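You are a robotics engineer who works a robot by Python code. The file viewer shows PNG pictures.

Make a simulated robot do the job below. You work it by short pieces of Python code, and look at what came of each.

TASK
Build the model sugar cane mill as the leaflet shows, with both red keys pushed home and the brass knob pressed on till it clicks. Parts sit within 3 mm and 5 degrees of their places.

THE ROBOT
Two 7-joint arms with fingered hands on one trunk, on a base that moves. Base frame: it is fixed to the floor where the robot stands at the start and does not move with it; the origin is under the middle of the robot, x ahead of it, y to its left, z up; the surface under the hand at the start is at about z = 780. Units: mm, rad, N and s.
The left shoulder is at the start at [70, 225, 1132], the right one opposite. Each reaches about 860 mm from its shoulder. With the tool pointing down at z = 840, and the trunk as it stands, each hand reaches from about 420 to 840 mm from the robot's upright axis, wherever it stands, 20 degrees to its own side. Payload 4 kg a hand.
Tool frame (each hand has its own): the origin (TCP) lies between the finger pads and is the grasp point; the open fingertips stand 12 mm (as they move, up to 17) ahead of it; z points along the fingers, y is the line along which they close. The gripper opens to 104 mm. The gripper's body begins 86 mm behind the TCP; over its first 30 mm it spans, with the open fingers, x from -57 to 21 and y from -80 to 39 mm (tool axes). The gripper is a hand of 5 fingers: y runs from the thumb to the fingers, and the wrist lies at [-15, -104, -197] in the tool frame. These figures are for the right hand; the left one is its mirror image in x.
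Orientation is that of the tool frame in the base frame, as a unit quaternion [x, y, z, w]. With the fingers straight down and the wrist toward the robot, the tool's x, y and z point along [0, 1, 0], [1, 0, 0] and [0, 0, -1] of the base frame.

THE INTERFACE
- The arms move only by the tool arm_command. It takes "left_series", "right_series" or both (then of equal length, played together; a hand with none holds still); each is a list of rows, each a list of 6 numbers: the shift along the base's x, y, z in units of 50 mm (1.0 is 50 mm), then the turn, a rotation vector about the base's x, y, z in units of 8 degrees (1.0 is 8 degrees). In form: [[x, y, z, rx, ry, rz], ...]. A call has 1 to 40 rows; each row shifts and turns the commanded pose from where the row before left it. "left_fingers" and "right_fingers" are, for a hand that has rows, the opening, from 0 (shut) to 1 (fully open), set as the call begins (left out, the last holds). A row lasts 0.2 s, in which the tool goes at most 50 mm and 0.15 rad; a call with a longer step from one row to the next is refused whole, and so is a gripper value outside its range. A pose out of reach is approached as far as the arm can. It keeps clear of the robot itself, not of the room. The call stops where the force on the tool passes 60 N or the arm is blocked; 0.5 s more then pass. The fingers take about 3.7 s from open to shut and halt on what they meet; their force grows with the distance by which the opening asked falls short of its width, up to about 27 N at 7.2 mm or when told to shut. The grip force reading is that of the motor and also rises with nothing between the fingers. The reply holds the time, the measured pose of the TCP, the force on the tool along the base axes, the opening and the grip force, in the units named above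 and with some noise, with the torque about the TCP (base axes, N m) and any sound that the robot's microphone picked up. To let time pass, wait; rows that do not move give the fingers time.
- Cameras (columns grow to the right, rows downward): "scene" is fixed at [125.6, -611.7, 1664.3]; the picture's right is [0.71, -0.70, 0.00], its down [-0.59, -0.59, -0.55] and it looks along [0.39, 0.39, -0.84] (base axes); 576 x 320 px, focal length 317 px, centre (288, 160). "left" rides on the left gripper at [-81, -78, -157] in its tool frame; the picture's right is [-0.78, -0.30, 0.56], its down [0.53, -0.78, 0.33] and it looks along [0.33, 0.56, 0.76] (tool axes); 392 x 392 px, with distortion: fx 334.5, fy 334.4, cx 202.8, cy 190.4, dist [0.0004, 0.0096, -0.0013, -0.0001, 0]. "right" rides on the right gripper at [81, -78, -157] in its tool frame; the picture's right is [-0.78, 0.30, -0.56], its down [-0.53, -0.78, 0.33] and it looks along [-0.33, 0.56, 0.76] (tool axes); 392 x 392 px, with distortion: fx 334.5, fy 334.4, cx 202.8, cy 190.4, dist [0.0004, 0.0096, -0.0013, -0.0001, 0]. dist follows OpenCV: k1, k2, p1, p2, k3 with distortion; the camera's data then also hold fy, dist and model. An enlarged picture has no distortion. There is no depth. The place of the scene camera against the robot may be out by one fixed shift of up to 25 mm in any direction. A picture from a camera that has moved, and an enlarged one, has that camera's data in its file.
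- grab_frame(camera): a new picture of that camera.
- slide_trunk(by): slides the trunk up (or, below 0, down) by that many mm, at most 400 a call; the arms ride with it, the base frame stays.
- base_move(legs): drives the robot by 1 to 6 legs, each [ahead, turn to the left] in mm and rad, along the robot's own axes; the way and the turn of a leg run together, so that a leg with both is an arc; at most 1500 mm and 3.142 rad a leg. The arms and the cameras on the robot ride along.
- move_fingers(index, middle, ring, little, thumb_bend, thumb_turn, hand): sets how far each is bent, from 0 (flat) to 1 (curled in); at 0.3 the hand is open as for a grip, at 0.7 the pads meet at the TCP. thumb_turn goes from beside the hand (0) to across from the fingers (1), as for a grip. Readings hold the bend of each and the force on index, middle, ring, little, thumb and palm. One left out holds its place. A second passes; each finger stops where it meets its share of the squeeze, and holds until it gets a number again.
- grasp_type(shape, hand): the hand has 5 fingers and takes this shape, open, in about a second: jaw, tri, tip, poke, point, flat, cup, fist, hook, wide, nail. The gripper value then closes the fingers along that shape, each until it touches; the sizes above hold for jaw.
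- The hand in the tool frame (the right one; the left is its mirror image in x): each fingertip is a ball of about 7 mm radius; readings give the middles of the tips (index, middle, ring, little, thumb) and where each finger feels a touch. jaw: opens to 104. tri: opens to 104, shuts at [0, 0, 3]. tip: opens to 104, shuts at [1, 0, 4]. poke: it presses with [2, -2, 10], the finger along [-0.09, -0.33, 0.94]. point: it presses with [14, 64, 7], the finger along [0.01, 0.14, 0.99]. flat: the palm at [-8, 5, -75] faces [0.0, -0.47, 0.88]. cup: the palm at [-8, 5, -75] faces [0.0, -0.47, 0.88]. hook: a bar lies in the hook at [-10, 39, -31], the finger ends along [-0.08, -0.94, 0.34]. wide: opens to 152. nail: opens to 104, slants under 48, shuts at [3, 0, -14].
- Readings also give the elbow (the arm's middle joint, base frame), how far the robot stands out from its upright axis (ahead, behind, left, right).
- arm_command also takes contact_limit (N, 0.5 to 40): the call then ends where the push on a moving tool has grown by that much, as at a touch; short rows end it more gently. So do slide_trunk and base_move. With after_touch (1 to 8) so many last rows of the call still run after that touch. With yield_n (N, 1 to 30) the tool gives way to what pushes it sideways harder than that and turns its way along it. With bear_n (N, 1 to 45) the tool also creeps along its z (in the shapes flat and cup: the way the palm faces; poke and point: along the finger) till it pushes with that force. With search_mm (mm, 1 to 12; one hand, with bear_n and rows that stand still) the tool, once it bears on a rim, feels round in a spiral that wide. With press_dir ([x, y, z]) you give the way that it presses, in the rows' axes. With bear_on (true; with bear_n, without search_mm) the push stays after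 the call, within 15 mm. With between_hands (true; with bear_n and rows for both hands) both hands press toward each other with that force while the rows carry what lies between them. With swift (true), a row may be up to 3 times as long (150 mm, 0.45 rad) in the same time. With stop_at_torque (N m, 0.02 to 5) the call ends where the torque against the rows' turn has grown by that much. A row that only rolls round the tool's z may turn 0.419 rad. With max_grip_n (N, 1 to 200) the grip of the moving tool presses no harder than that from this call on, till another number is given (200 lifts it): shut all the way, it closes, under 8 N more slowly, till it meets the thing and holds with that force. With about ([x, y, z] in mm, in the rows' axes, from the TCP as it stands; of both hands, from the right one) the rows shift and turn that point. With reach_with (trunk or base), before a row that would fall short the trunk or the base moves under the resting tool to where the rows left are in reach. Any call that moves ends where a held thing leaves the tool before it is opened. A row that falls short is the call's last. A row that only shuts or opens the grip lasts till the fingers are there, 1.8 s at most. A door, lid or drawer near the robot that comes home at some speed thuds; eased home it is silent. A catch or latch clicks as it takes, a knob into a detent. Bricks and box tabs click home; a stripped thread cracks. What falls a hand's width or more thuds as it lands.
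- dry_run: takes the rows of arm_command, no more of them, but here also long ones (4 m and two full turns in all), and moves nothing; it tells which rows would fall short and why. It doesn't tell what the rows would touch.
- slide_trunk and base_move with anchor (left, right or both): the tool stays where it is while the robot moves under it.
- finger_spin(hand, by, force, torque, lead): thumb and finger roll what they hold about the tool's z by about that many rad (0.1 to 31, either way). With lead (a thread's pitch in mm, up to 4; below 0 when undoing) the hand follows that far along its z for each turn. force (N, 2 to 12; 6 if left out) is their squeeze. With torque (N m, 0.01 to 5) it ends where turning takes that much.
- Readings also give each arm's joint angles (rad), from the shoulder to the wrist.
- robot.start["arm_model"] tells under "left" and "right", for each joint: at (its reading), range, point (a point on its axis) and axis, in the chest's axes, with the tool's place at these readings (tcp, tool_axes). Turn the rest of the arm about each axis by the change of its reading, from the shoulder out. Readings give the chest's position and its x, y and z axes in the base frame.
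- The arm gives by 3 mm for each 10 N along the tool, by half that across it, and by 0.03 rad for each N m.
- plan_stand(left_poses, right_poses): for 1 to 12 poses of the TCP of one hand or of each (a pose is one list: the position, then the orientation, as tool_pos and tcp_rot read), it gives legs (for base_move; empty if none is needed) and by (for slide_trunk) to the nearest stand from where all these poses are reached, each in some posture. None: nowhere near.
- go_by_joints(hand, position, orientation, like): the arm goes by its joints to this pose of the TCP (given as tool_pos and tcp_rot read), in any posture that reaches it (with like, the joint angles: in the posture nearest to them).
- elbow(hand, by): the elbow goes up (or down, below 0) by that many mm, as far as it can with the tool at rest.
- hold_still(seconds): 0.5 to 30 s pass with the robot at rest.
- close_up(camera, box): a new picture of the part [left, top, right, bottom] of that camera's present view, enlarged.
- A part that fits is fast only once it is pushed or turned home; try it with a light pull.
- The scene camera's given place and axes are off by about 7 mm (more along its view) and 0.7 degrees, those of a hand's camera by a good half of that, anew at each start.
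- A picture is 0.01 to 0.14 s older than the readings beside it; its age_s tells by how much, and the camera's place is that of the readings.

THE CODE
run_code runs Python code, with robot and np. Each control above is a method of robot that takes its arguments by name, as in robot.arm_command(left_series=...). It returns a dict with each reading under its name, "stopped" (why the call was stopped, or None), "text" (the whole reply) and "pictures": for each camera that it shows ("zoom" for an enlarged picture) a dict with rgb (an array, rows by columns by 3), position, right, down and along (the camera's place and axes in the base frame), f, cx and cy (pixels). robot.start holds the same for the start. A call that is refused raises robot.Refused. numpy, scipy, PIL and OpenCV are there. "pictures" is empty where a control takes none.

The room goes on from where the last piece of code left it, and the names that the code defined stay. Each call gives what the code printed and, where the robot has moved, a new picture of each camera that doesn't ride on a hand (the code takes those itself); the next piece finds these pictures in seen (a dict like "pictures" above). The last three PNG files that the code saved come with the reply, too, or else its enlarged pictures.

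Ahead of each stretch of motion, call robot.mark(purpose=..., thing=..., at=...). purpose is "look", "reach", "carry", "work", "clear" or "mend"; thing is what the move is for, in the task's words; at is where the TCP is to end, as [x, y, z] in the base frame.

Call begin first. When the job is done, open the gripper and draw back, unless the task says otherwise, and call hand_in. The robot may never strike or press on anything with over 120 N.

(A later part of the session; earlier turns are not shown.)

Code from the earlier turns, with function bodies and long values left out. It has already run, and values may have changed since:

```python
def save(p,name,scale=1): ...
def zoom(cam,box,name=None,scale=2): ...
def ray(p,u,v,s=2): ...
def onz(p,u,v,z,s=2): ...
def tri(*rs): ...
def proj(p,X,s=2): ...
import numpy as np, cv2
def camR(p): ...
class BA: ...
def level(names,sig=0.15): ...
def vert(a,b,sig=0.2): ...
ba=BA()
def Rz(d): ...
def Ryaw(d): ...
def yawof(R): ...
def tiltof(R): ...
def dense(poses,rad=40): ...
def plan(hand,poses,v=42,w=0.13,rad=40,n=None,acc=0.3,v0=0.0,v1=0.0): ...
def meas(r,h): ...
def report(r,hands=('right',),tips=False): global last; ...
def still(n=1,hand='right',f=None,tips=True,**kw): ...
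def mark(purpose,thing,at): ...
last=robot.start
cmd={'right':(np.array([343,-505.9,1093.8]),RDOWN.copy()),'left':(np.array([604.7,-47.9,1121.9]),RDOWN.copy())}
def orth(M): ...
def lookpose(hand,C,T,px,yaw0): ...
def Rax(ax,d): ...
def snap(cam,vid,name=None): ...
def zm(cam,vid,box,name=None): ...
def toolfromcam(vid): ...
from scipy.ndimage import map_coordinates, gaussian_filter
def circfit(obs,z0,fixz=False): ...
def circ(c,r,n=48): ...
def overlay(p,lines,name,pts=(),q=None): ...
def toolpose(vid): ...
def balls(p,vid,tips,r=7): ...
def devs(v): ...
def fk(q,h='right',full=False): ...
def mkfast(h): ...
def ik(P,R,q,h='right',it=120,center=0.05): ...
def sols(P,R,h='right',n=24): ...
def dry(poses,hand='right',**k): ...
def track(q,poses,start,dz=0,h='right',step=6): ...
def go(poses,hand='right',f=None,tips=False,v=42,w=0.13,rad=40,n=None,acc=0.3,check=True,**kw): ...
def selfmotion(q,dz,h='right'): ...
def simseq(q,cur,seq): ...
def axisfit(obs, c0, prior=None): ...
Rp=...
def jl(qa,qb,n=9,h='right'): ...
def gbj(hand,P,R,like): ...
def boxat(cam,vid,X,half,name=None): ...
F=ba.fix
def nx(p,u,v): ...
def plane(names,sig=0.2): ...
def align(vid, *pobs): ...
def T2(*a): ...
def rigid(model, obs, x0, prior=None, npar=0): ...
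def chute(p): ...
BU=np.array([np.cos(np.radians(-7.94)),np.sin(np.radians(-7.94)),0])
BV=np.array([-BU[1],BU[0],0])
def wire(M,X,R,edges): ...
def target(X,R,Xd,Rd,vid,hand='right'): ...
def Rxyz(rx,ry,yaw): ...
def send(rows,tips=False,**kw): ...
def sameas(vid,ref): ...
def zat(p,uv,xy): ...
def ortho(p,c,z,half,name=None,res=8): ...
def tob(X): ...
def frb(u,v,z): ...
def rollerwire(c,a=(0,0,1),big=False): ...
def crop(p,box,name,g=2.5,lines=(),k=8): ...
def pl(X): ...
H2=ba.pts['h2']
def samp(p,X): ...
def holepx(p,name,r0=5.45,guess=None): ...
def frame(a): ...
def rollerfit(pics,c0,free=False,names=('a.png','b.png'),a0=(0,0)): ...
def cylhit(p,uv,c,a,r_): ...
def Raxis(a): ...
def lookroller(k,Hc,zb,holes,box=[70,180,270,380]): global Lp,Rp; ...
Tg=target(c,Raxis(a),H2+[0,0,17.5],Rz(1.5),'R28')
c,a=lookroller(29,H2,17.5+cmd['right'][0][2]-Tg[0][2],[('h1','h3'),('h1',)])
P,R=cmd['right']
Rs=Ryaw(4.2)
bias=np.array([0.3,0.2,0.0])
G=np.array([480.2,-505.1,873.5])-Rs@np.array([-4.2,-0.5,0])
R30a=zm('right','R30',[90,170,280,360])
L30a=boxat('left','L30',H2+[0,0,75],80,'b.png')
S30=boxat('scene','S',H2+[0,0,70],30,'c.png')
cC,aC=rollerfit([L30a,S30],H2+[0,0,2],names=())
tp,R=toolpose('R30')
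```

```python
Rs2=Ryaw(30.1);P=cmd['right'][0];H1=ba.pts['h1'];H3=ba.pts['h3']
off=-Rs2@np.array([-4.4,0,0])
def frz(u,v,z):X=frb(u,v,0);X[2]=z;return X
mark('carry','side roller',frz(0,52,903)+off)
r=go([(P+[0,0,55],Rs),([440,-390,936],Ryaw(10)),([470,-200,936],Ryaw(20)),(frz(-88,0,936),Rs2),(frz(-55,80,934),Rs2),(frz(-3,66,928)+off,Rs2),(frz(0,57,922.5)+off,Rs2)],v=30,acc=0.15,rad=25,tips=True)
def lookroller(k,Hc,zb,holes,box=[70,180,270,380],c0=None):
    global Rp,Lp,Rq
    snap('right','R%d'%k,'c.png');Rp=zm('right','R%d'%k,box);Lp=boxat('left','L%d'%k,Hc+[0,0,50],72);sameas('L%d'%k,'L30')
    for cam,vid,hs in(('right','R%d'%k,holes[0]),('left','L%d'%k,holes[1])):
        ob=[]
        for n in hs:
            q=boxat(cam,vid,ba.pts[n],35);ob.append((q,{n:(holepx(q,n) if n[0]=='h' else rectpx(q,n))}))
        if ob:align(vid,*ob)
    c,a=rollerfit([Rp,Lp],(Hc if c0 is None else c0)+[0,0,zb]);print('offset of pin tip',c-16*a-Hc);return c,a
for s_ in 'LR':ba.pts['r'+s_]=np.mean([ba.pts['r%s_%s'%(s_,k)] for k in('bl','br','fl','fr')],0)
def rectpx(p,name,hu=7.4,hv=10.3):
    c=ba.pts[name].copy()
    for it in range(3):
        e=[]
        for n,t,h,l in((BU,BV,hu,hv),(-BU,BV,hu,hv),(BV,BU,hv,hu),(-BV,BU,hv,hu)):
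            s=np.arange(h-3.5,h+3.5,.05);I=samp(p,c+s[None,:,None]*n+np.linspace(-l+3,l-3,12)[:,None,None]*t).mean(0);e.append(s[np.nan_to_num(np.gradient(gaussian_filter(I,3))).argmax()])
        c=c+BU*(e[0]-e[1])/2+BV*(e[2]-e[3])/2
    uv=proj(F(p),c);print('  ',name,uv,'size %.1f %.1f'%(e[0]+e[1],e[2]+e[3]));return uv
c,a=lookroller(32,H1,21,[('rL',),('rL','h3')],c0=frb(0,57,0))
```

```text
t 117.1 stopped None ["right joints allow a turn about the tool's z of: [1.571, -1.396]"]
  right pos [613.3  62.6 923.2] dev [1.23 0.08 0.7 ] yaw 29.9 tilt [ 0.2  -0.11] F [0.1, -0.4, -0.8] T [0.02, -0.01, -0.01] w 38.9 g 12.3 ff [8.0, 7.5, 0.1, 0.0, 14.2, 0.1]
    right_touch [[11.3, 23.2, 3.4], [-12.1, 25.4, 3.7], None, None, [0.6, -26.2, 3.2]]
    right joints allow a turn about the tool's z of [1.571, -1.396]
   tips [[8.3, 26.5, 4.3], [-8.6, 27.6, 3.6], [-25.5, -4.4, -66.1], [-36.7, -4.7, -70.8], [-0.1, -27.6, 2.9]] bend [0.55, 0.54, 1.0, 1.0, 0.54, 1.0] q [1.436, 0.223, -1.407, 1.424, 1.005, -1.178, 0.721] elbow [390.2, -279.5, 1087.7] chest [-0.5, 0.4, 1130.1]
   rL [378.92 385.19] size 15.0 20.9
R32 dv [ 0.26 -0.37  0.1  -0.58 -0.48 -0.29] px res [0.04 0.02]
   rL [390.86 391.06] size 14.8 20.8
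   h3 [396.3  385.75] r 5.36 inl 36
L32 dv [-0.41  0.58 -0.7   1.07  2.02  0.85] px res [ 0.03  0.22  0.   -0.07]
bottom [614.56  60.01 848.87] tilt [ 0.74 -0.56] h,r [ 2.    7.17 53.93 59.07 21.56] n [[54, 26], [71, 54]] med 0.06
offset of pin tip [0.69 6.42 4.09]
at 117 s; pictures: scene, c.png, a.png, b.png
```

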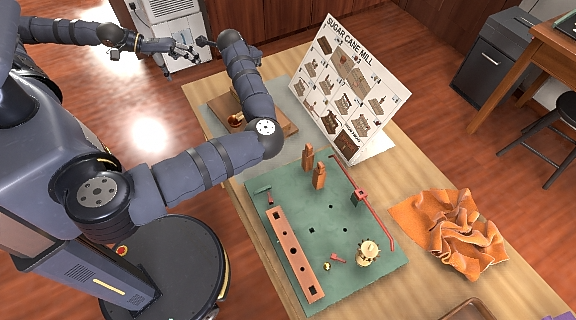

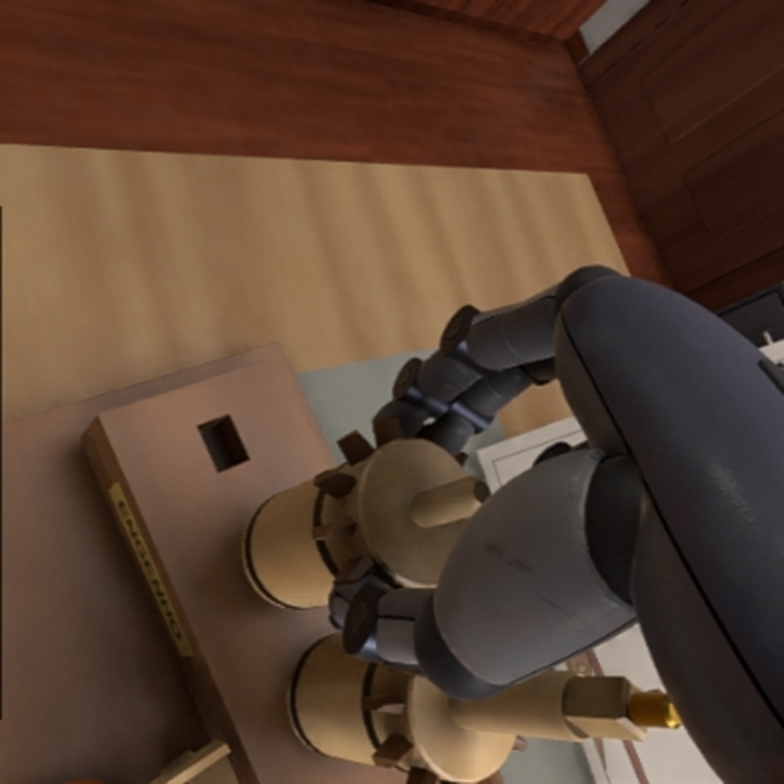

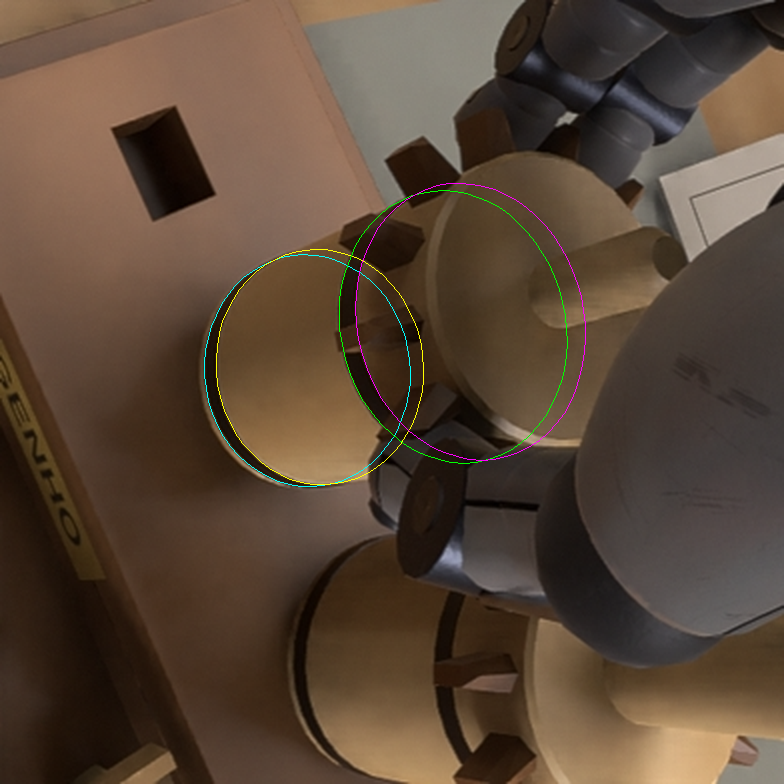

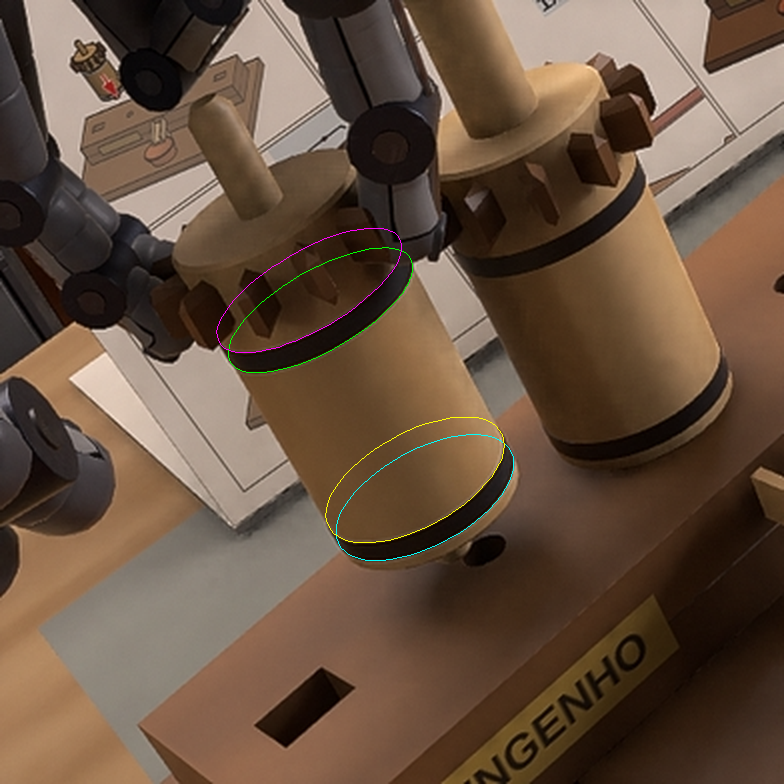

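```python
print([cylhit(Lp,uv,c,a,29.6) for uv in[(324,281),(261,312)]],[cylhit(Rp,uv,c,a,29.6) for uv in[(352,339)]])
cc,aa=rollerfit([Rp,Lp],cC,names=());print('ref check',cc-cC)
Tg=target(c,Raxis(a),frb(0,52.3,19),np.eye(3),'R32');print(Tg[0]-cmd['right'][0])
r=go([Tg],v=4,w=0.03,tips=True)
c,a=lookroller(33,H1,19,[('rL',),('rL','h3')])
cc,aa=rollerfit([Rp,Lp],cC,names=());print('ref check',cc-cC)
```

```text
[(156.6, 71.0), (130.3, 71.3)] [(157.1, 71.5)]
bottom [605.96   2.75 830.92] tilt [ 0.09 -0.03] h,r [ 2.    7.17 53.93 59.07 21.56] n [[57, 23], [72, 58]] med 0.07
ref check [-0.17  0.11  0.13]
[-1.88 -5.24 -1.16]
t 118.5 stopped None ["right joints allow a turn about the tool's z of: [1.745, -1.571]"]
  right pos [611.4  57.2 922.1] dev [ 1.22 -0.09  0.76] yaw 29.7 tilt [ 0.97 -0.83] F [-0.1, 0.4, -0.8] T [-0.02, 0.04, -0.04] w 39.0 g 12.0 ff [8.0, 7.7, 0.1, 0.1, 14.5, 0.0]
    right_touch [[10.8, 22.7, 3.7], [-10.8, 25.1, 4.1], None, None, [1.0, -25.9, 2.9]]
    right joints allow a turn about the tool's z of [1.745, -1.571]
   tips [[8.3, 26.5, 4.3], [-8.6, 27.6, 3.6], [-25.5, -4.4, -66.1], [-36.7, -4.7, -70.8], [-0.1, -28.2, 3.6]] bend [0.55, 0.54, 1.0, 1.0, 0.54, 1.0] q [1.436, 0.239, -1.414, 1.449, 0.99, -1.183, 0.728] elbow [393.2, -284.5, 1087.9] chest [-0.4, 0.5, 1130.1]
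   rL [390.64 383.01] size 15.0 20.8
R33 dv [-0.29 -0.16 -0.15 -0.27  0.57 -0.09] px res [-0.02  0.03]
   rL [391.32 390.84] size 14.9 20.9
   h3 [396.94 385.54] r 5.35 inl 36
L33 dv [-0.41  0.55 -0.73  1.09  2.08  0.82] px res [ 0.04  0.21 -0.01 -0.06]
bottom [613.94  53.42 847.69] tilt [ 0.37 -0.07] h,r [ 2.    7.17 53.93 59.07 21.56] n [[56, 26], [74, 54]] med 0.05
offset of pin tip [ 0.18 -0.31  2.91]
bottom [605.98   2.83 830.98] tilt [0.03 0.02] h,r [ 2.    7.17 53.93 59.07 21.56] n [[56, 18], [69, 58]] med 0.05
ref check [-0.15  0.19  0.19]
at 118 s; pictures: scene, c.png, a.png, b.png
```

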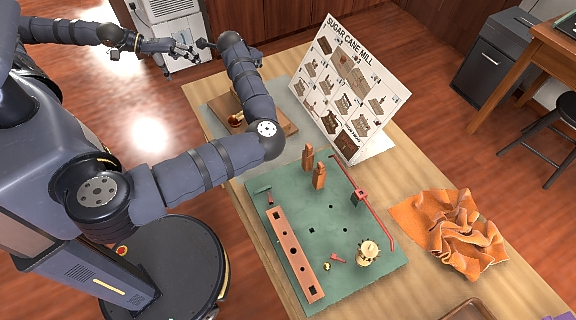

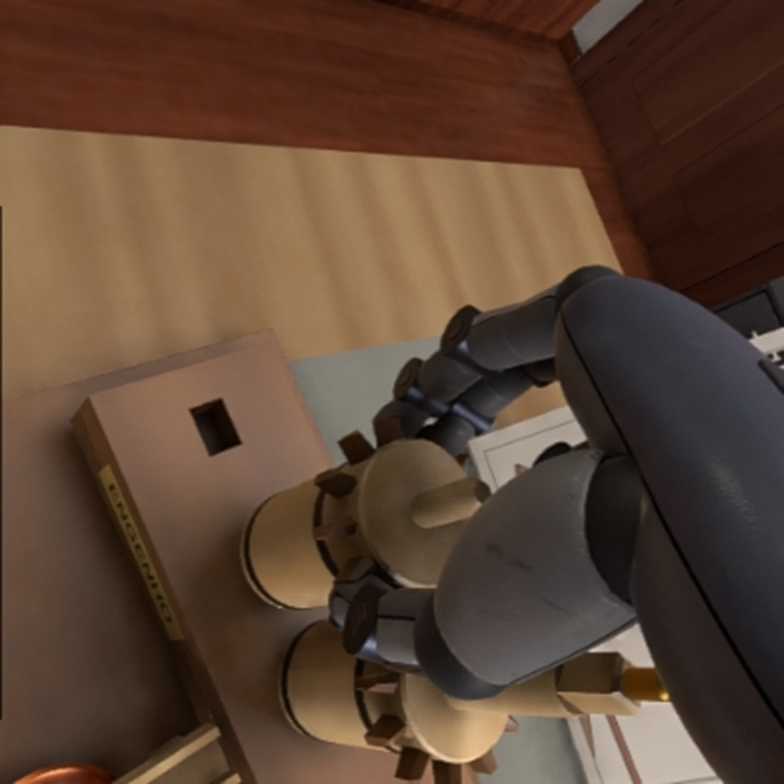

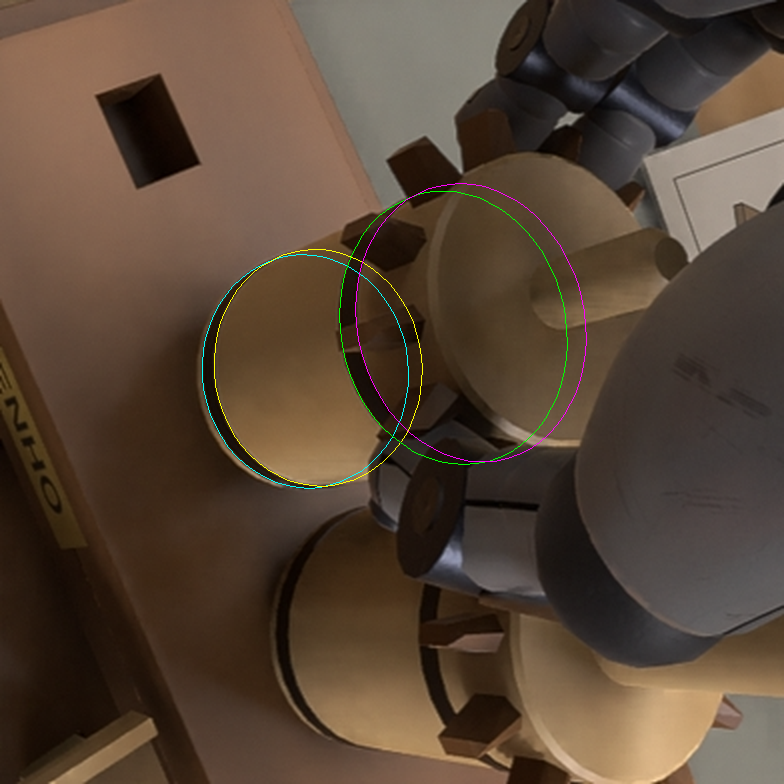

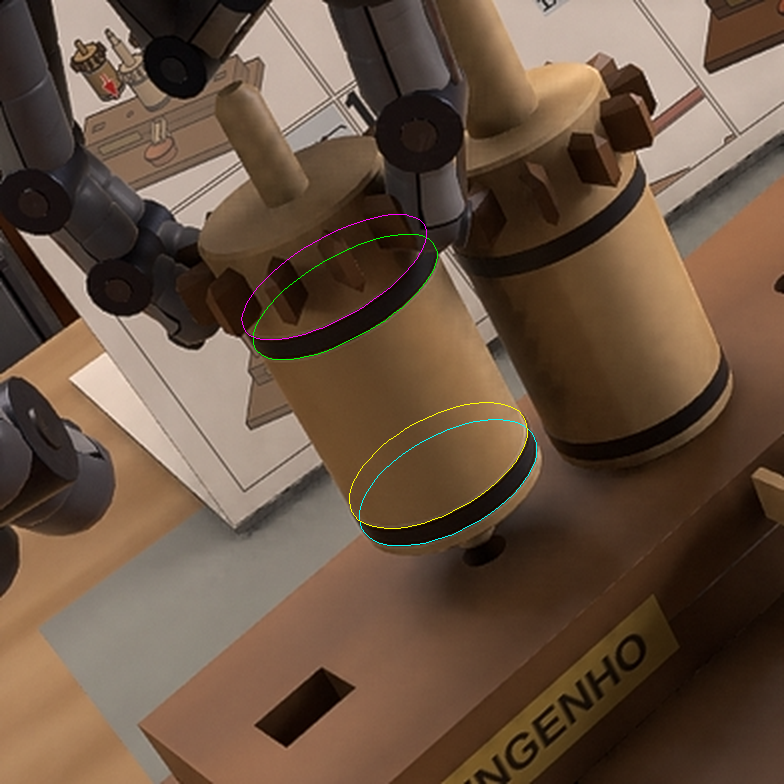

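```python
P,R=cmd['right'];P=P+[-0.3,0.4,0]
mark('work','side roller',P+[0,0,-17])
r=go([(P+[0,0,-2],R),(P+[0,0,-21],R)],v=2.8,rad=1,contact_limit=6,tips=True)
c,a=lookroller(34,H1,19+cmd['right'][0][2]-P[2],[('rL',),('rL','h3')])
cc,aa=rollerfit([Rp,Lp],cC,names=());print('ref check',cc-cC)
```

```text
t 120.8 stopped None ["right joints allow a turn about the tool's z of: [1.745, -1.571]"]
  right pos [610.8  59.3 905.4] dev [0.92 1.61 5.06] yaw 29.7 tilt [ 1.03 -0.73] F [0.1, -0.5, 4.3] T [-0.02, 0.03, 0.0] w 38.9 g 12.5 ff [9.6, 8.4, 0.1, 0.0, 16.6, 0.0]
    right_touch [[11.9, 21.5, 2.0], [-12.9, 25.2, 4.5], None, None, [0.3, -26.0, 2.9]]
    right joints allow a turn about the tool's z of [1.745, -1.571]
   tips [[8.8, 25.8, 3.4], [-8.6, 27.6, 3.6], [-25.5, -4.4, -66.1], [-36.7, -4.7, -70.8], [-0.1, -28.2, 3.6]] bend [0.56, 0.55, 1.0, 1.0, 0.55, 1.0] q [1.422, 0.239, -1.449, 1.445, 0.972, -1.147, 0.747] elbow [390.1, -283.4, 1082.5] chest [-0.0, 0.6, 1129.9]
   rL [377.27 382.89] size 15.0 20.9
R34 dv [ 0.37 -0.67  0.15 -0.96 -0.66 -0.55] px res [0.07 0.04]
   rL [390.11 393.14] size 14.8 20.8
   h3 [394.2  388.43] r 5.33 inl 36
L34 dv [-0.26 -0.46 -0.88 -0.54  2.17  0.15] px res [ 0.41  0.07 -0.29 -0.01]
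bottom [613.39  53.95 830.74] tilt [0.2  0.21] h,r [ 2.    7.17 53.93 59.07 21.56] n [[58, 24], [71, 50]] med 0.07
offset of pin tip [ -0.33   0.14 -14.04]
bottom [605.97   2.44 830.78] tilt [0.2  0.28] h,r [ 2.    7.17 53.93 59.07 21.56] n [[52, 18], [66, 55]] med 0.08
ref check [-0.15 -0.2  -0.01]
at 121 s; pictures: scene, c.png, a.png, b.png
```

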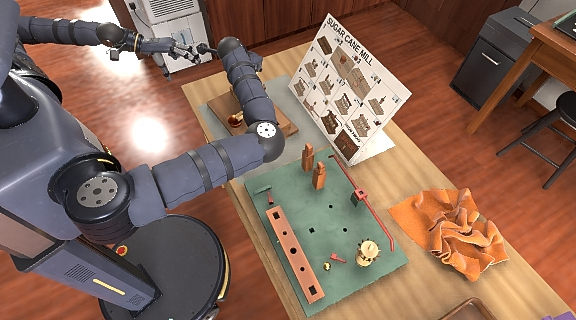

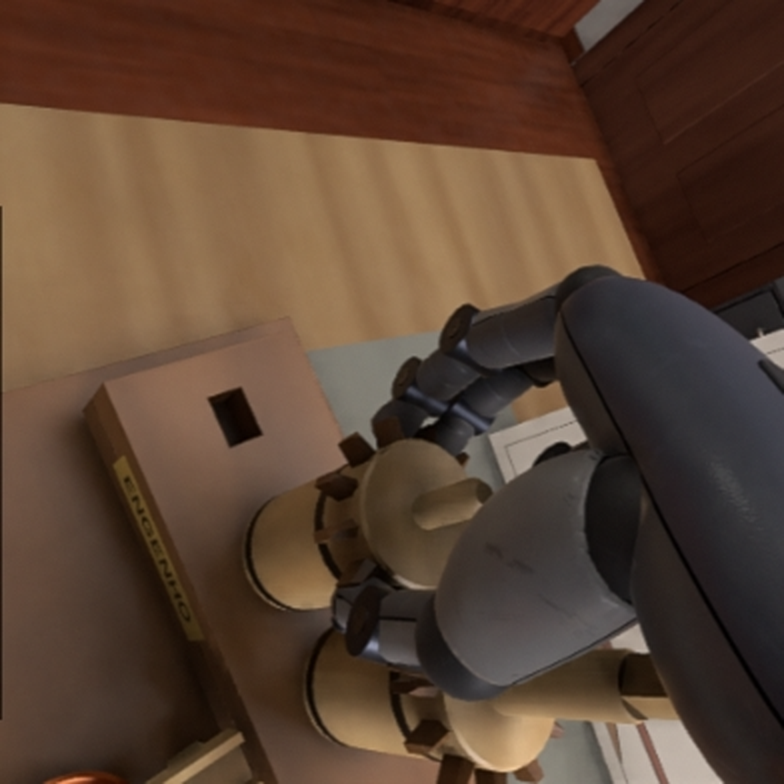

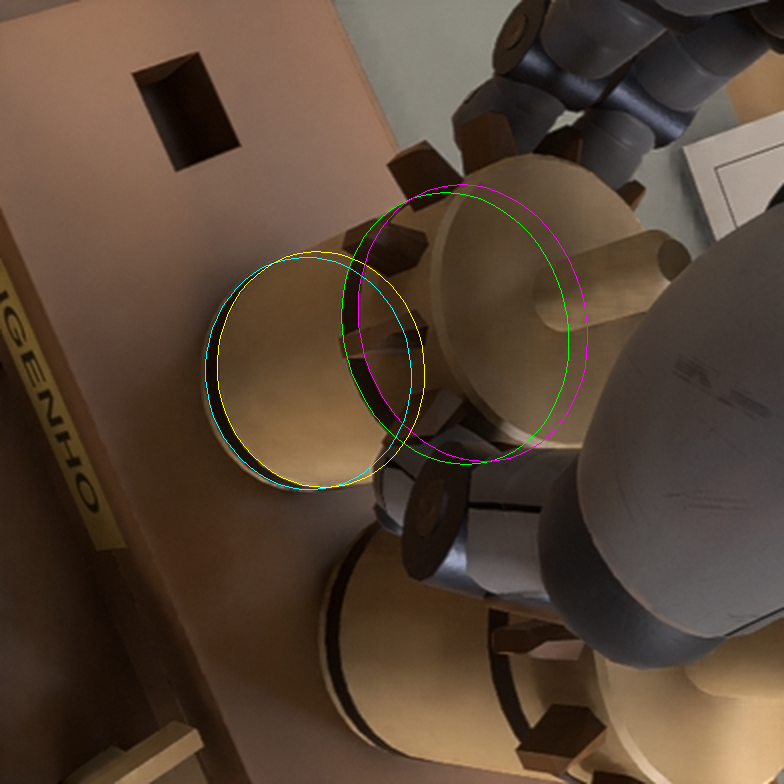

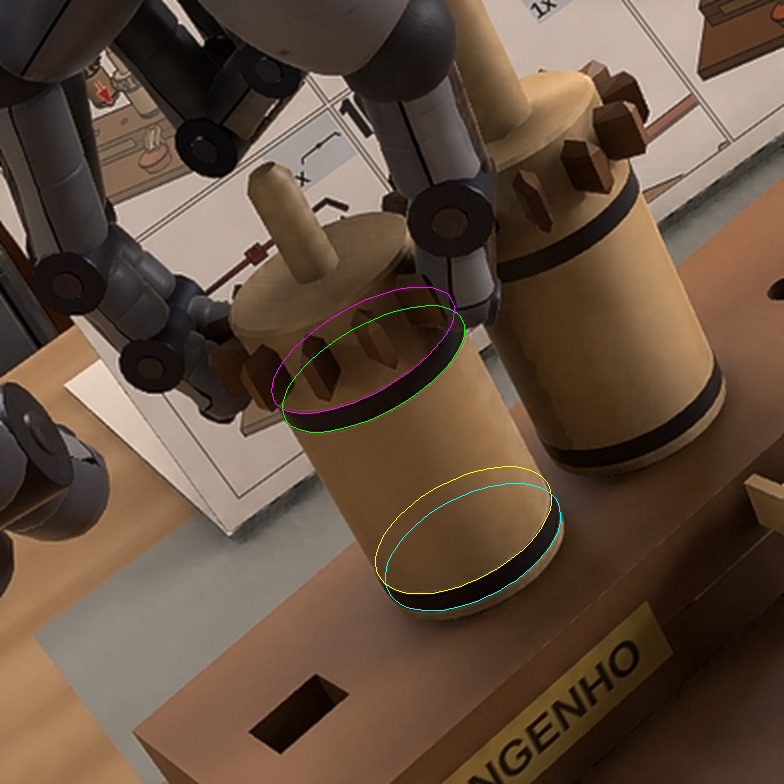

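```python
P,R=cmd['right']
mark('clear','side roller',P+[0,0,100])
r=send({'right':[[0,0,3.5/50,0,0,0]]+[[0.]*6]*4},right_fingers=72/104)
P,R=cmd['right']
G=np.array([451.8,-591.0,873.5])-Rs@np.array([-4.2,-0.3,0]);bias=np.array([-0.2,0.2,0.2])
mark('reach','side roller',G)
r=go([(P+[0,0,112],R),([560,-120,1005],Ryaw(22)),([G[0],G[1],950],Rs),(G-bias,Rs)],rad=22,tips=True,f=80)
R35=snap('right','R35');devs('R35');R35a=zm('right','R35',[90,170,280,360])
overlay(R35a,rollerwire([451.8,-591,880])+balls(R35a,'R35',[last['right_fingertips'][i] for i in (0,1,4)]),'a.png')
L35a=boxat('left','L35',H2+[0,0,75],80,'b.png');sameas('L35','L30');S35=boxat('scene','S',H2+[0,0,70],30,'c.png')
for p,v,c0 in((R30a,'R30',[480.2,-505.1,801]),(R35a,'R35',[451.8,-591,801])):
    c,a=rollerfit([p],c0,names=());tp,R=toolpose(v);print(R.T@(c+71*a-tp))
```

```text
t 122.3 stopped None ["right joints allow a turn about the tool's z of: [1.745, -1.571]"]
  right pos [610.4  59.  905.7] dev [0.52 1.31 1.86] yaw 29.7 tilt [ 0.88 -0.77] F [0.1, 0.6, 0.5] T [0.0, 0.02, -0.01] w 72.7 g 0.0 ff [0.0, 0.1, 0.0, 0.0, 0.1, 0.0]
    right_mean force [0.26, -0.12, 0.33]
    right joints allow a turn about the tool's z of [1.745, -1.571]
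t 127.5 stopped None ["right joints allow a turn about the tool's z of: [3.316, -2.443]"]
  right pos [ 453.7 -587.8  872.5] dev [ 1.71 -0.81 -0.8 ] yaw 4.0 tilt [-0.31 -0.34] F [-0.1, -0.6, 0.2] T [0.03, 0.01, 0.01] w 80.1 g 0.1 ff [0.1, 0.0, 0.1, 0.1, 0.1, 0.0]
    right joints allow a turn about the tool's z of [3.316, -2.443]
   tips [[7.6, 46.3, 3.6], [-8.6, 47.2, 4.6], [-25.2, -6.2, -54.7], [-36.0, -8.7, -62.5], [-0.8, -48.0, 2.7]] bend [0.39, 0.39, 0.95, 0.96, 0.4, 0.99] q [1.225, 1.691, -1.449, 1.581, 1.766, -0.723, -0.267] elbow [53.2, -554.6, 1138.3] chest [-0.8, -0.4, 1129.4]
R35 cam-cmd [ 1.79  0.58 -2.11] [-6.93  5.21 -4.26] meas-cmd [ 1.71 -0.81 -0.8 ] [-5.86  5.45 -3.98]
bottom [ 479.48 -505.17  801.03] tilt [ 0.02 -0.05] h,r [ 2.    7.17 53.93 59.07 21.56] n [[58, 33]] med 0.06
[-4.29 -0.45  0.85]
bottom [ 451.68 -589.26  801.62] tilt [-0.1   0.09] h,r [ 2.    7.17 53.93 59.07 21.56] n [[56, 34]] med 0.05
[-2.59 -2.42 -1.39]
at 128 s; pictures: scene, a.png, b.png, c.png
```

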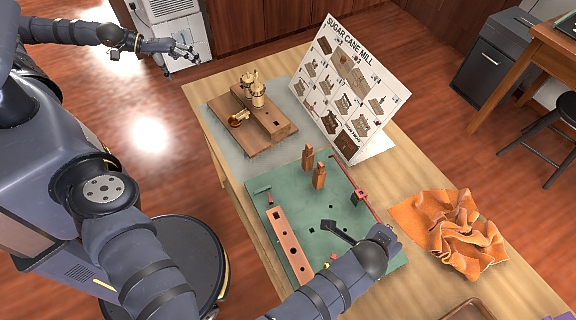

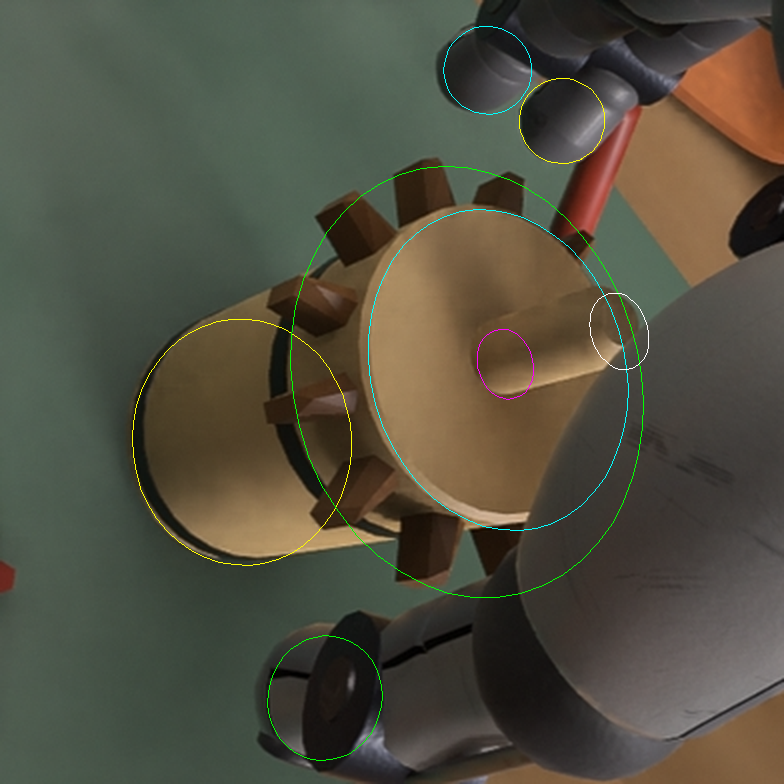

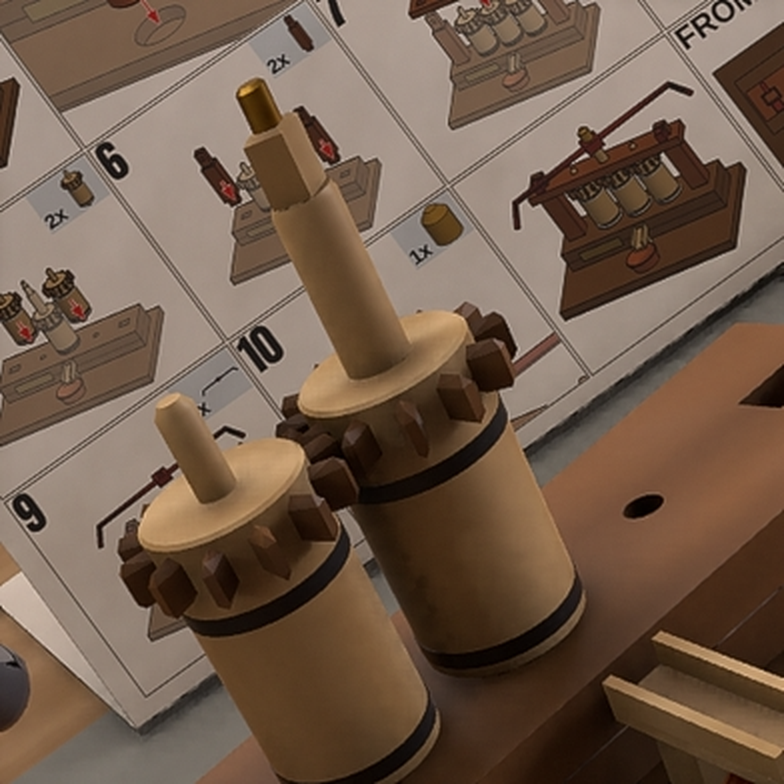

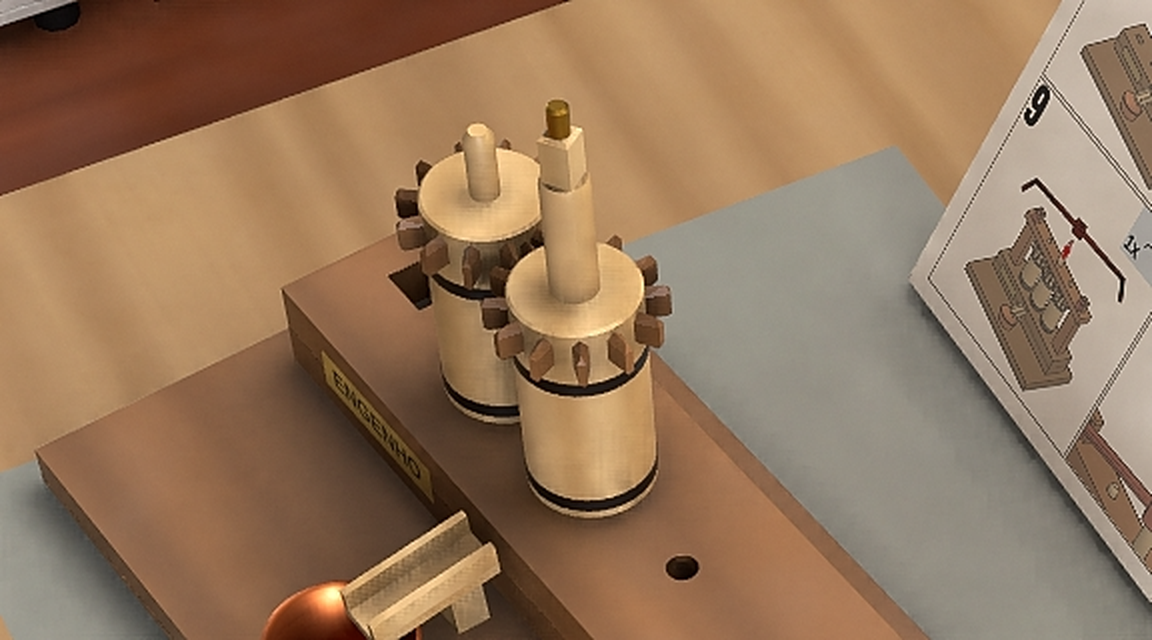

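```python
corr=R@np.array([1.7,-2.0,-2.0])
r=send({'right':[list(map(float,np.r_[corr/50,0,0,0]))]+[[0.]*6]*7},tips=True,right_fingers=0.0,max_grip_n=12)
ff=r['right_finger forces'];assert 36<r['right_grip_width']<46 and min(ff[0],ff[1])>3
Rs3=Ryaw(0.1);P=cmd['right'][0];off=-Rs3@np.array([-4.4,0,0])
mark('carry','side roller',frz(0,-52,903)+off)
r=go([(P+[0,0,55],Rs),([440,-390,936],Rs),([475,-225,936],Rs),(frz(-6,-85,930)+off,Rs3),(frz(-0.5,-57,922.5)+off,Rs3)],v=30,acc=0.15,rad=25,tips=True)
c,a=lookroller(36,H3,21,[(),('rL',)],c0=frb(0,-57,0),box=[40,100,280,340])
cc,aa=rollerfit([Rp,Lp],cC,names=());print('ref check',cc-cC)
S36=boxat('scene','S',H3+[0,0,50],30,'c.png')
```

```text
t 129.6 stopped None ["right joints allow a turn about the tool's z of: [3.316, -2.443]"]
  right pos [ 450.6 -585.1  875.2] dev [ 0.71  0.32 -0.1 ] yaw 4.0 tilt [-0.31 -0.34] F [-0.2, 0.4, 0.1] T [-0.04, 0.0, 0.02] w 45.1 g 12.0 ff [1.2, 1.0, 0.0, 0.0, 2.3, 0.0]
    right_mean force [0.26, -0.04, -0.11]
    right_touch [[11.5, 21.9, 2.8], [-14.0, 26.3, 3.6], None, None, [0.3, -30.1, 2.3]]
    right joints allow a turn about the tool's z of [3.316, -2.443]
   tips [[7.6, 26.8, 4.2], [-9.6, 28.4, 3.5], [-25.2, -6.2, -54.7], [-36.0, -8.7, -62.5], [-0.4, -33.1, 3.0]] bend [0.55, 0.53, 0.95, 0.96, 0.5, 1.0] q [1.227, 1.702, -1.445, 1.597, 1.761, -0.726, -0.258] elbow [46.9, -555.2, 1137.9] chest [-0.8, -0.4, 1129.4]
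Traceback (most recent call last):
  File "code86", line 4, in <module>
    ff=r['right_finger forces'];assert 36<r['right_grip_width']<46 and min(ff[0],ff[1])>3
                                       ^^^^^^^^^^^^^^^^^^^^^^^^^^^^^^^^^^^^^^^^^^^^^^^^^^
AssertionError
at 130 s; pictures: scene
```

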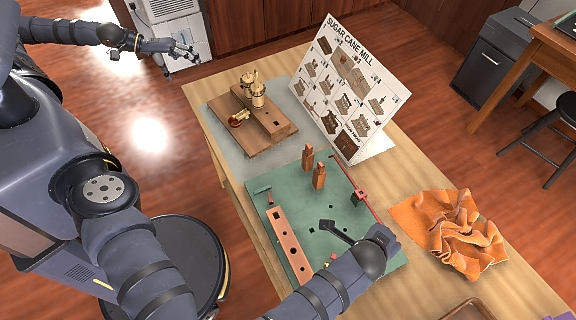

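```python
r=still(1)
snap('right','R35b');p=zm('right','R35b',[90,170,280,360],'a.png')
```

```text
t 130.3 stopped None ["right joints allow a turn about the tool's z of: [3.316, -2.443]"]
  right pos [ 450.6 -585.2  875.1] dev [ 0.71  0.22 -0.2 ] yaw 4.0 tilt [-0.31 -0.34] F [-0.9, 0.1, 0.7] T [-0.01, 0.03, 0.02] w 39.3 g 12.3 ff [6.3, 6.8, 0.0, 0.0, 15.0, 0.0]
    right_mean force [-0.14, -0.4, -0.03]
    right_touch [[11.1, 21.8, 2.8], [-10.3, 24.3, 3.0], None, None, [0.1, -26.5, 3.2]]
    right joints allow a turn about the tool's z of [3.316, -2.443]
   tips [[7.9, 24.7, 4.0], [-9.2, 25.7, 4.2], [-25.7, -7.3, -61.9], [-36.5, -8.0, -67.8], [0.0, -29.9, 2.7]] bend [0.56, 0.56, 0.99, 1.0, 0.55, 1.0] q [1.227, 1.702, -1.445, 1.597, 1.761, -0.726, -0.258] elbow [46.9, -555.2, 1137.9] chest [-0.9, -0.5, 1129.4]
at 130 s; pictures: scene, a.png
```

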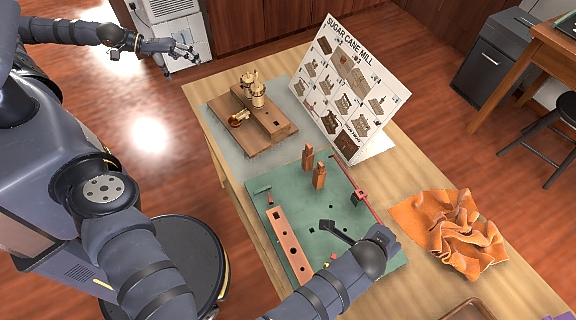

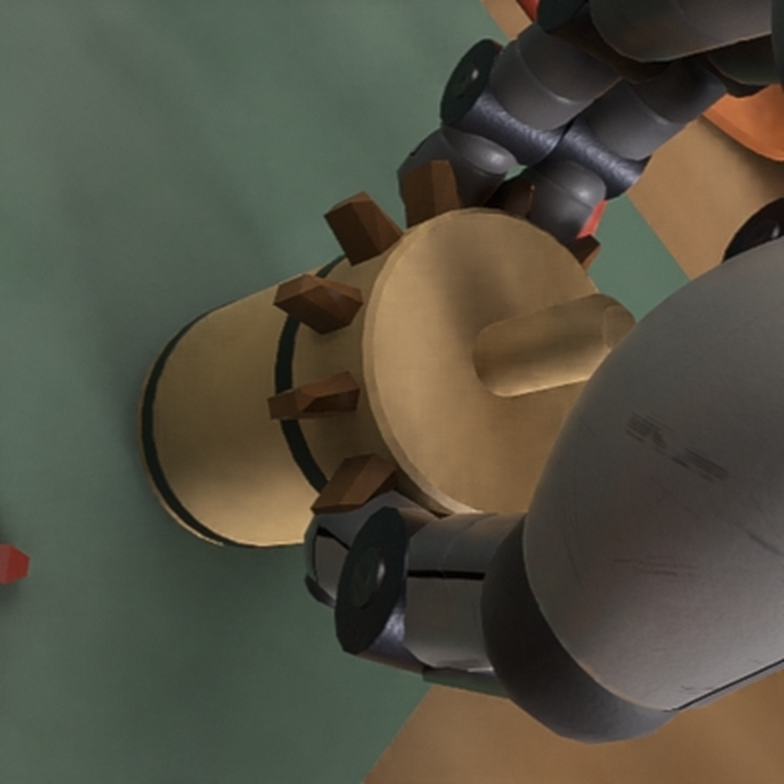

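```python
Rs3=Ryaw(0.1);P=cmd['right'][0];off=-Rs3@np.array([-4.4,0,0])
mark('carry','side roller',frz(0,-52,903)+off)
r=go([(P+[0,0,55],Rs),([440,-390,936],Rs),([475,-225,936],Rs),(frz(-6,-85,930)+off,Rs3),(frz(-0.5,-57,922.5)+off,Rs3)],v=30,acc=0.15,rad=25,tips=True)
c,a=lookroller(36,H3,21,[('rL',),('rL',)],c0=frb(0,-57,0),box=[40,100,280,340])
cc,aa=rollerfit([Rp,Lp],cC,names=());print('ref check',cc-cC)
S36=boxat('scene','S',H3+[0,0,50],30,'c.png')
```

```text
t 136.2 stopped None ["right joints allow a turn about the tool's z of: [2.094, -2.618]"]
  right pos [598.7 -48.1 923. ] dev [0.68 1.62 0.5 ] yaw -0.2 tilt [-0.24 -0.4 ] F [-0.6, 0.4, -1.7] T [0.01, 0.0, -0.01] w 38.0 g 12.1 ff [6.5, 7.0, 0.0, 0.0, 15.2, 0.0]
    right_touch [[11.2, 22.2, 2.8], [-11.2, 23.1, 2.8], None, None, [0.5, -27.0, 3.4]]
    right joints allow a turn about the tool's z of [2.094, -2.618]
   tips [[7.9, 24.7, 4.0], [-9.2, 25.7, 4.2], [-24.7, -4.5, -65.7], [-37.2, -6.4, -70.8], [0.0, -29.9, 2.7]] bend [0.56, 0.55, 1.0, 1.0, 0.55, 1.0] q [1.396, 0.433, -1.372, 1.689, 0.824, -1.491, 1.213] elbow [373.3, -345.3, 1079.9] chest [-0.1, 0.9, 1129.9]
   rL [-545.59  390.63] size 7.8 13.6
R36 dv [0. 0. 0. 0. 0. 0.] px res [0. 0.]
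   rL [392.1  389.81] size 14.9 20.8
L36 dv [-0.14  0.49 -0.47  1.08  1.13  0.84] px res [-0.    0.11]
bottom [598.74 -50.45 850.07] tilt [-1.52 -0.53] h,r [ 2.    7.17 53.93 59.07 21.56] n [[46, 18], [49, 50]] med 0.12
offset of pin tip [ 0.03 -1.08  5.28]
bottom [604.49   3.96 832.24] tilt [-0.36  0.39] h,r [ 2.    7.17 53.93 59.07 21.56] n [[36, 18], [66, 58]] med 0.09
ref check [-1.64  1.32  1.45]
at 136 s; pictures: scene, a.png, b.png, c.png
```

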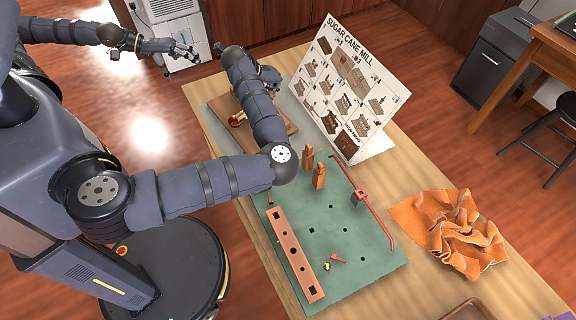

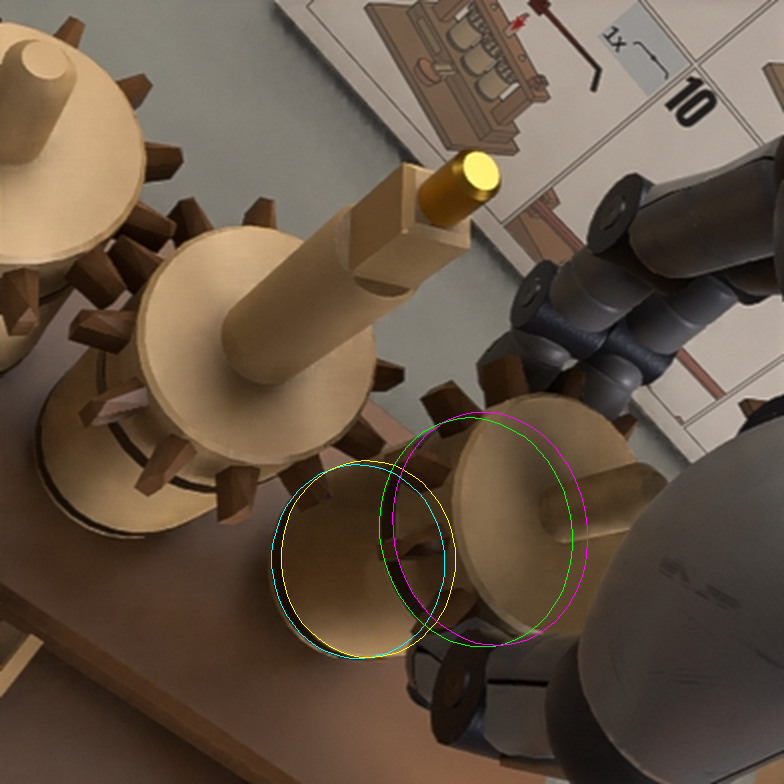

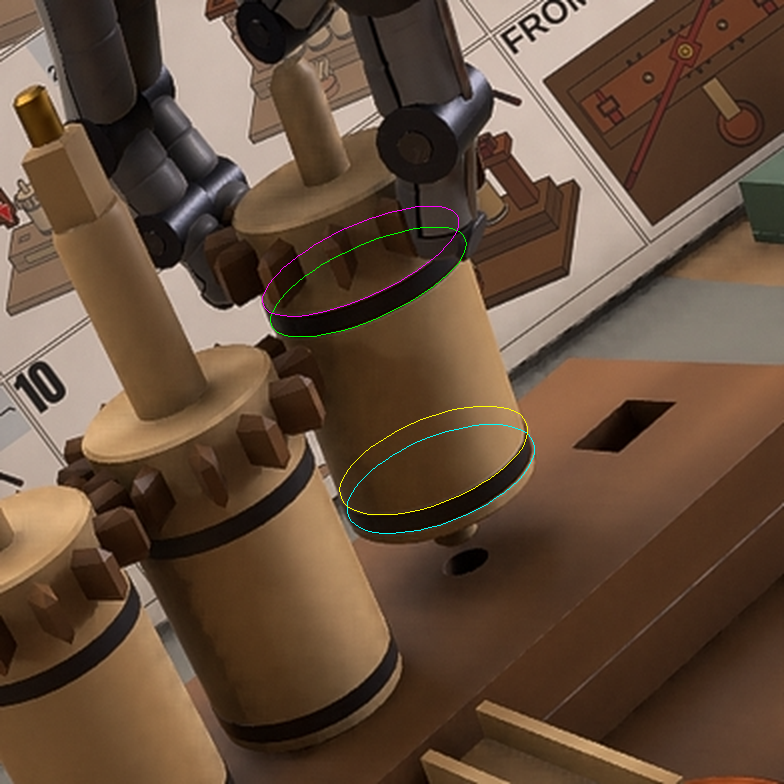

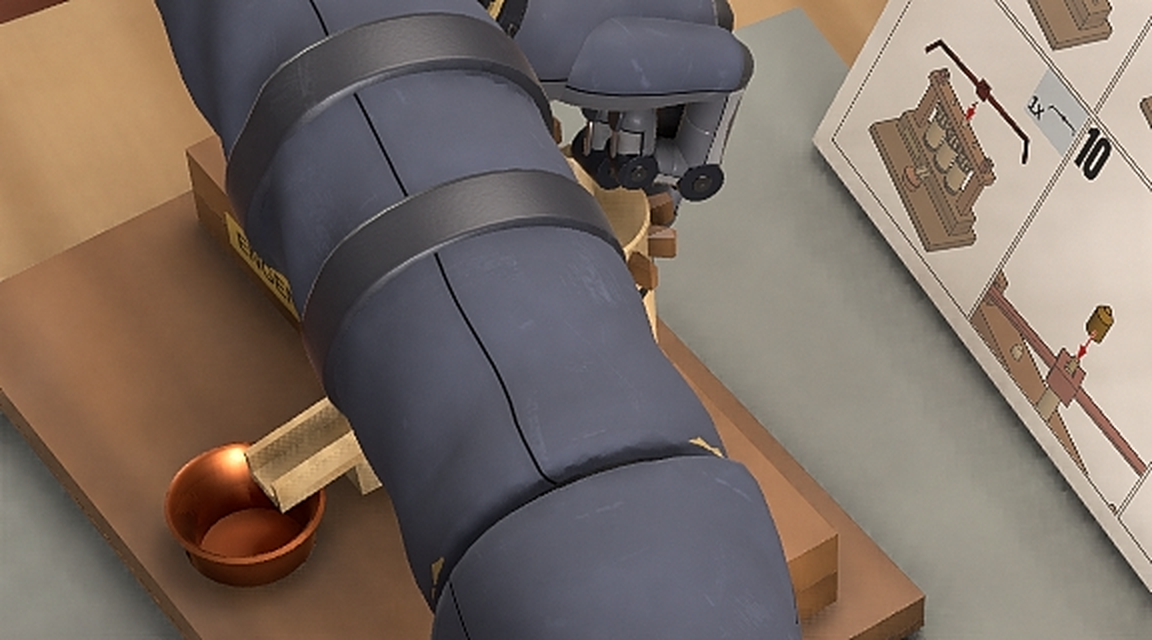

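```python
align('L35',(L35a,{'h3':holepx(L35a,'h3')}))
ba.pts['tipC']=T2(L35a,(252,85),S35,(558,104));ba.pts['tipL']=T2(L35a,(168,398),S35,(478,130))
def alignroller(p,c0):
    for i in range(2):
        cc,aa=rollerfit([p],c0,names=());ba.dv[p['vid']][:3]-=(cc+30*aa)-(c0+[0,0,30])
align('L36',(Lp,{'h3':holepx(Lp,'h3'),'rR':rectpx(Lp,'rR')}))
alignroller(Rp,cC);print(ba.dv['R36'],proj(F(Rp),ba.pts['tipC']),proj(F(Rp),ba.pts['tipL']))
c,a=rollerfit([Rp,Lp],c,names=());print('pin',c-16*a-H3)
cc,aa=rollerfit([Rp,Lp],cC,names=());print('ref check',cc-cC)
print([cylhit(Lp,uv,c,a,29.6) for uv in[(343,261),(284,282)]],[cylhit(Rp,uv,c,a,29.6) for uv in[(392,550)]],'centre',[cylhit(Lp,uv,cC,aC,29.6) for uv in[(211,478),(149,500)]])
```

```text
h3 [643.35 506.24] r 5.31 inl 33
L35 dv [-0.01  0.33 -0.43  1.24  0.8   0.58] px res [-0.   0.2]
    [606.23   2.35 981.58] [0.87, 0.87]
    [613.51  53.62 936.29] [0.1, 0.1]
   h3 [466.75 561.65] r 5.14 inl 28
   rR [623.19 425.81] size 14.5 20.8
L36 dv [-0.1   0.51 -0.37  1.32  0.84  0.28] px res [-0.63  0.52  0.6  -0.31]
bottom [603.63   4.15 835.17] tilt [-0.33  0.2 ] h,r [ 2.    7.17 53.93 59.07 21.56] n [[36, 18]] med 0.06
bottom [605.8    2.79 832.89] tilt [-0.49  0.22] h,r [ 2.    7.17 53.93 59.07 21.56] n [[38, 22]] med 0.07
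[ 3.26 -1.88 -6.49  0.    0.    0.  ] [499.87 157.63] [45.64 44.55]
bottom [600.18 -50.44 850.05] tilt [-2.42 -0.7 ] h,r [ 2.    7.17 53.93 59.07 21.56] n [[46, 18], [54, 50]] med 0.09
pin [ 1.72 -1.03  5.27]
bottom [606.26   2.78 831.07] tilt [-0.34  0.06] h,r [ 2.    7.17 53.93 59.07 21.56] n [[32, 19], [67, 58]] med 0.07
ref check [0.13 0.15 0.28]
[(129.5, 71.9), (104.8, 71.4)] [(126.2, 72.5)] centre [(142.5, 72.8), (116.8, 73.4)]
at 136 s; pictures: none, as the robot has not moved
```

```python
ba.pts['cLo']=cC+4.5*aC;ba.pts['cHi']=cC+56*aC
def tieR(p,extra):
    ba.dv[p['vid']]=np.zeros(6);cc,aa=rollerfit([p],cC,names=())
    align(p['vid'],(p,dict(cLo=proj(F(p),cc+4.5*aa),cHi=proj(F(p),cc+56*aa),**extra)))
tieR(Rp,dict(tipC=(480,171),tipL=(42,60)))
c,a=rollerfit([Rp,Lp],c,names=());print('pin',c-16*a-H3)
cc,aa=rollerfit([Rp,Lp],cC,names=());print('ref check',cc-cC)
print(T2(Rp,(657,483),Lp,(289,60)),c+105*a)
```

```text
bottom [603.63   4.15 835.17] tilt [-0.33  0.2 ] h,r [ 2.    7.17 53.93 59.07 21.56] n [[36, 18]] med 0.06
R36 dv [ 2.02 -1.59 -0.38  2.39  1.93 -2.68] px res [-1.26  0.32 -1.98  0.1   0.05 -0.71  2.56  0.42]
bottom [600.13 -51.62 849.2 ] tilt [-1.46 -0.88] h,r [ 2.    7.17 53.93 59.07 21.56] n [[47, 19], [65, 50]] med 0.09
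pin [ 1.41 -2.16  4.42]
bottom [606.01   2.68 831.02] tilt [-0.06  0.07] h,r [ 2.    7.17 53.93 59.07 21.56] n [[33, 21], [67, 58]] med 0.06
ref check [-0.11  0.04  0.23]
    [597.71 -53.78 954.43] [0.54, 0.54]
[597.71 -53.78 954.43] [597.47 -53.23 954.16]
at 136 s; pictures: none, as the robot has not moved
```

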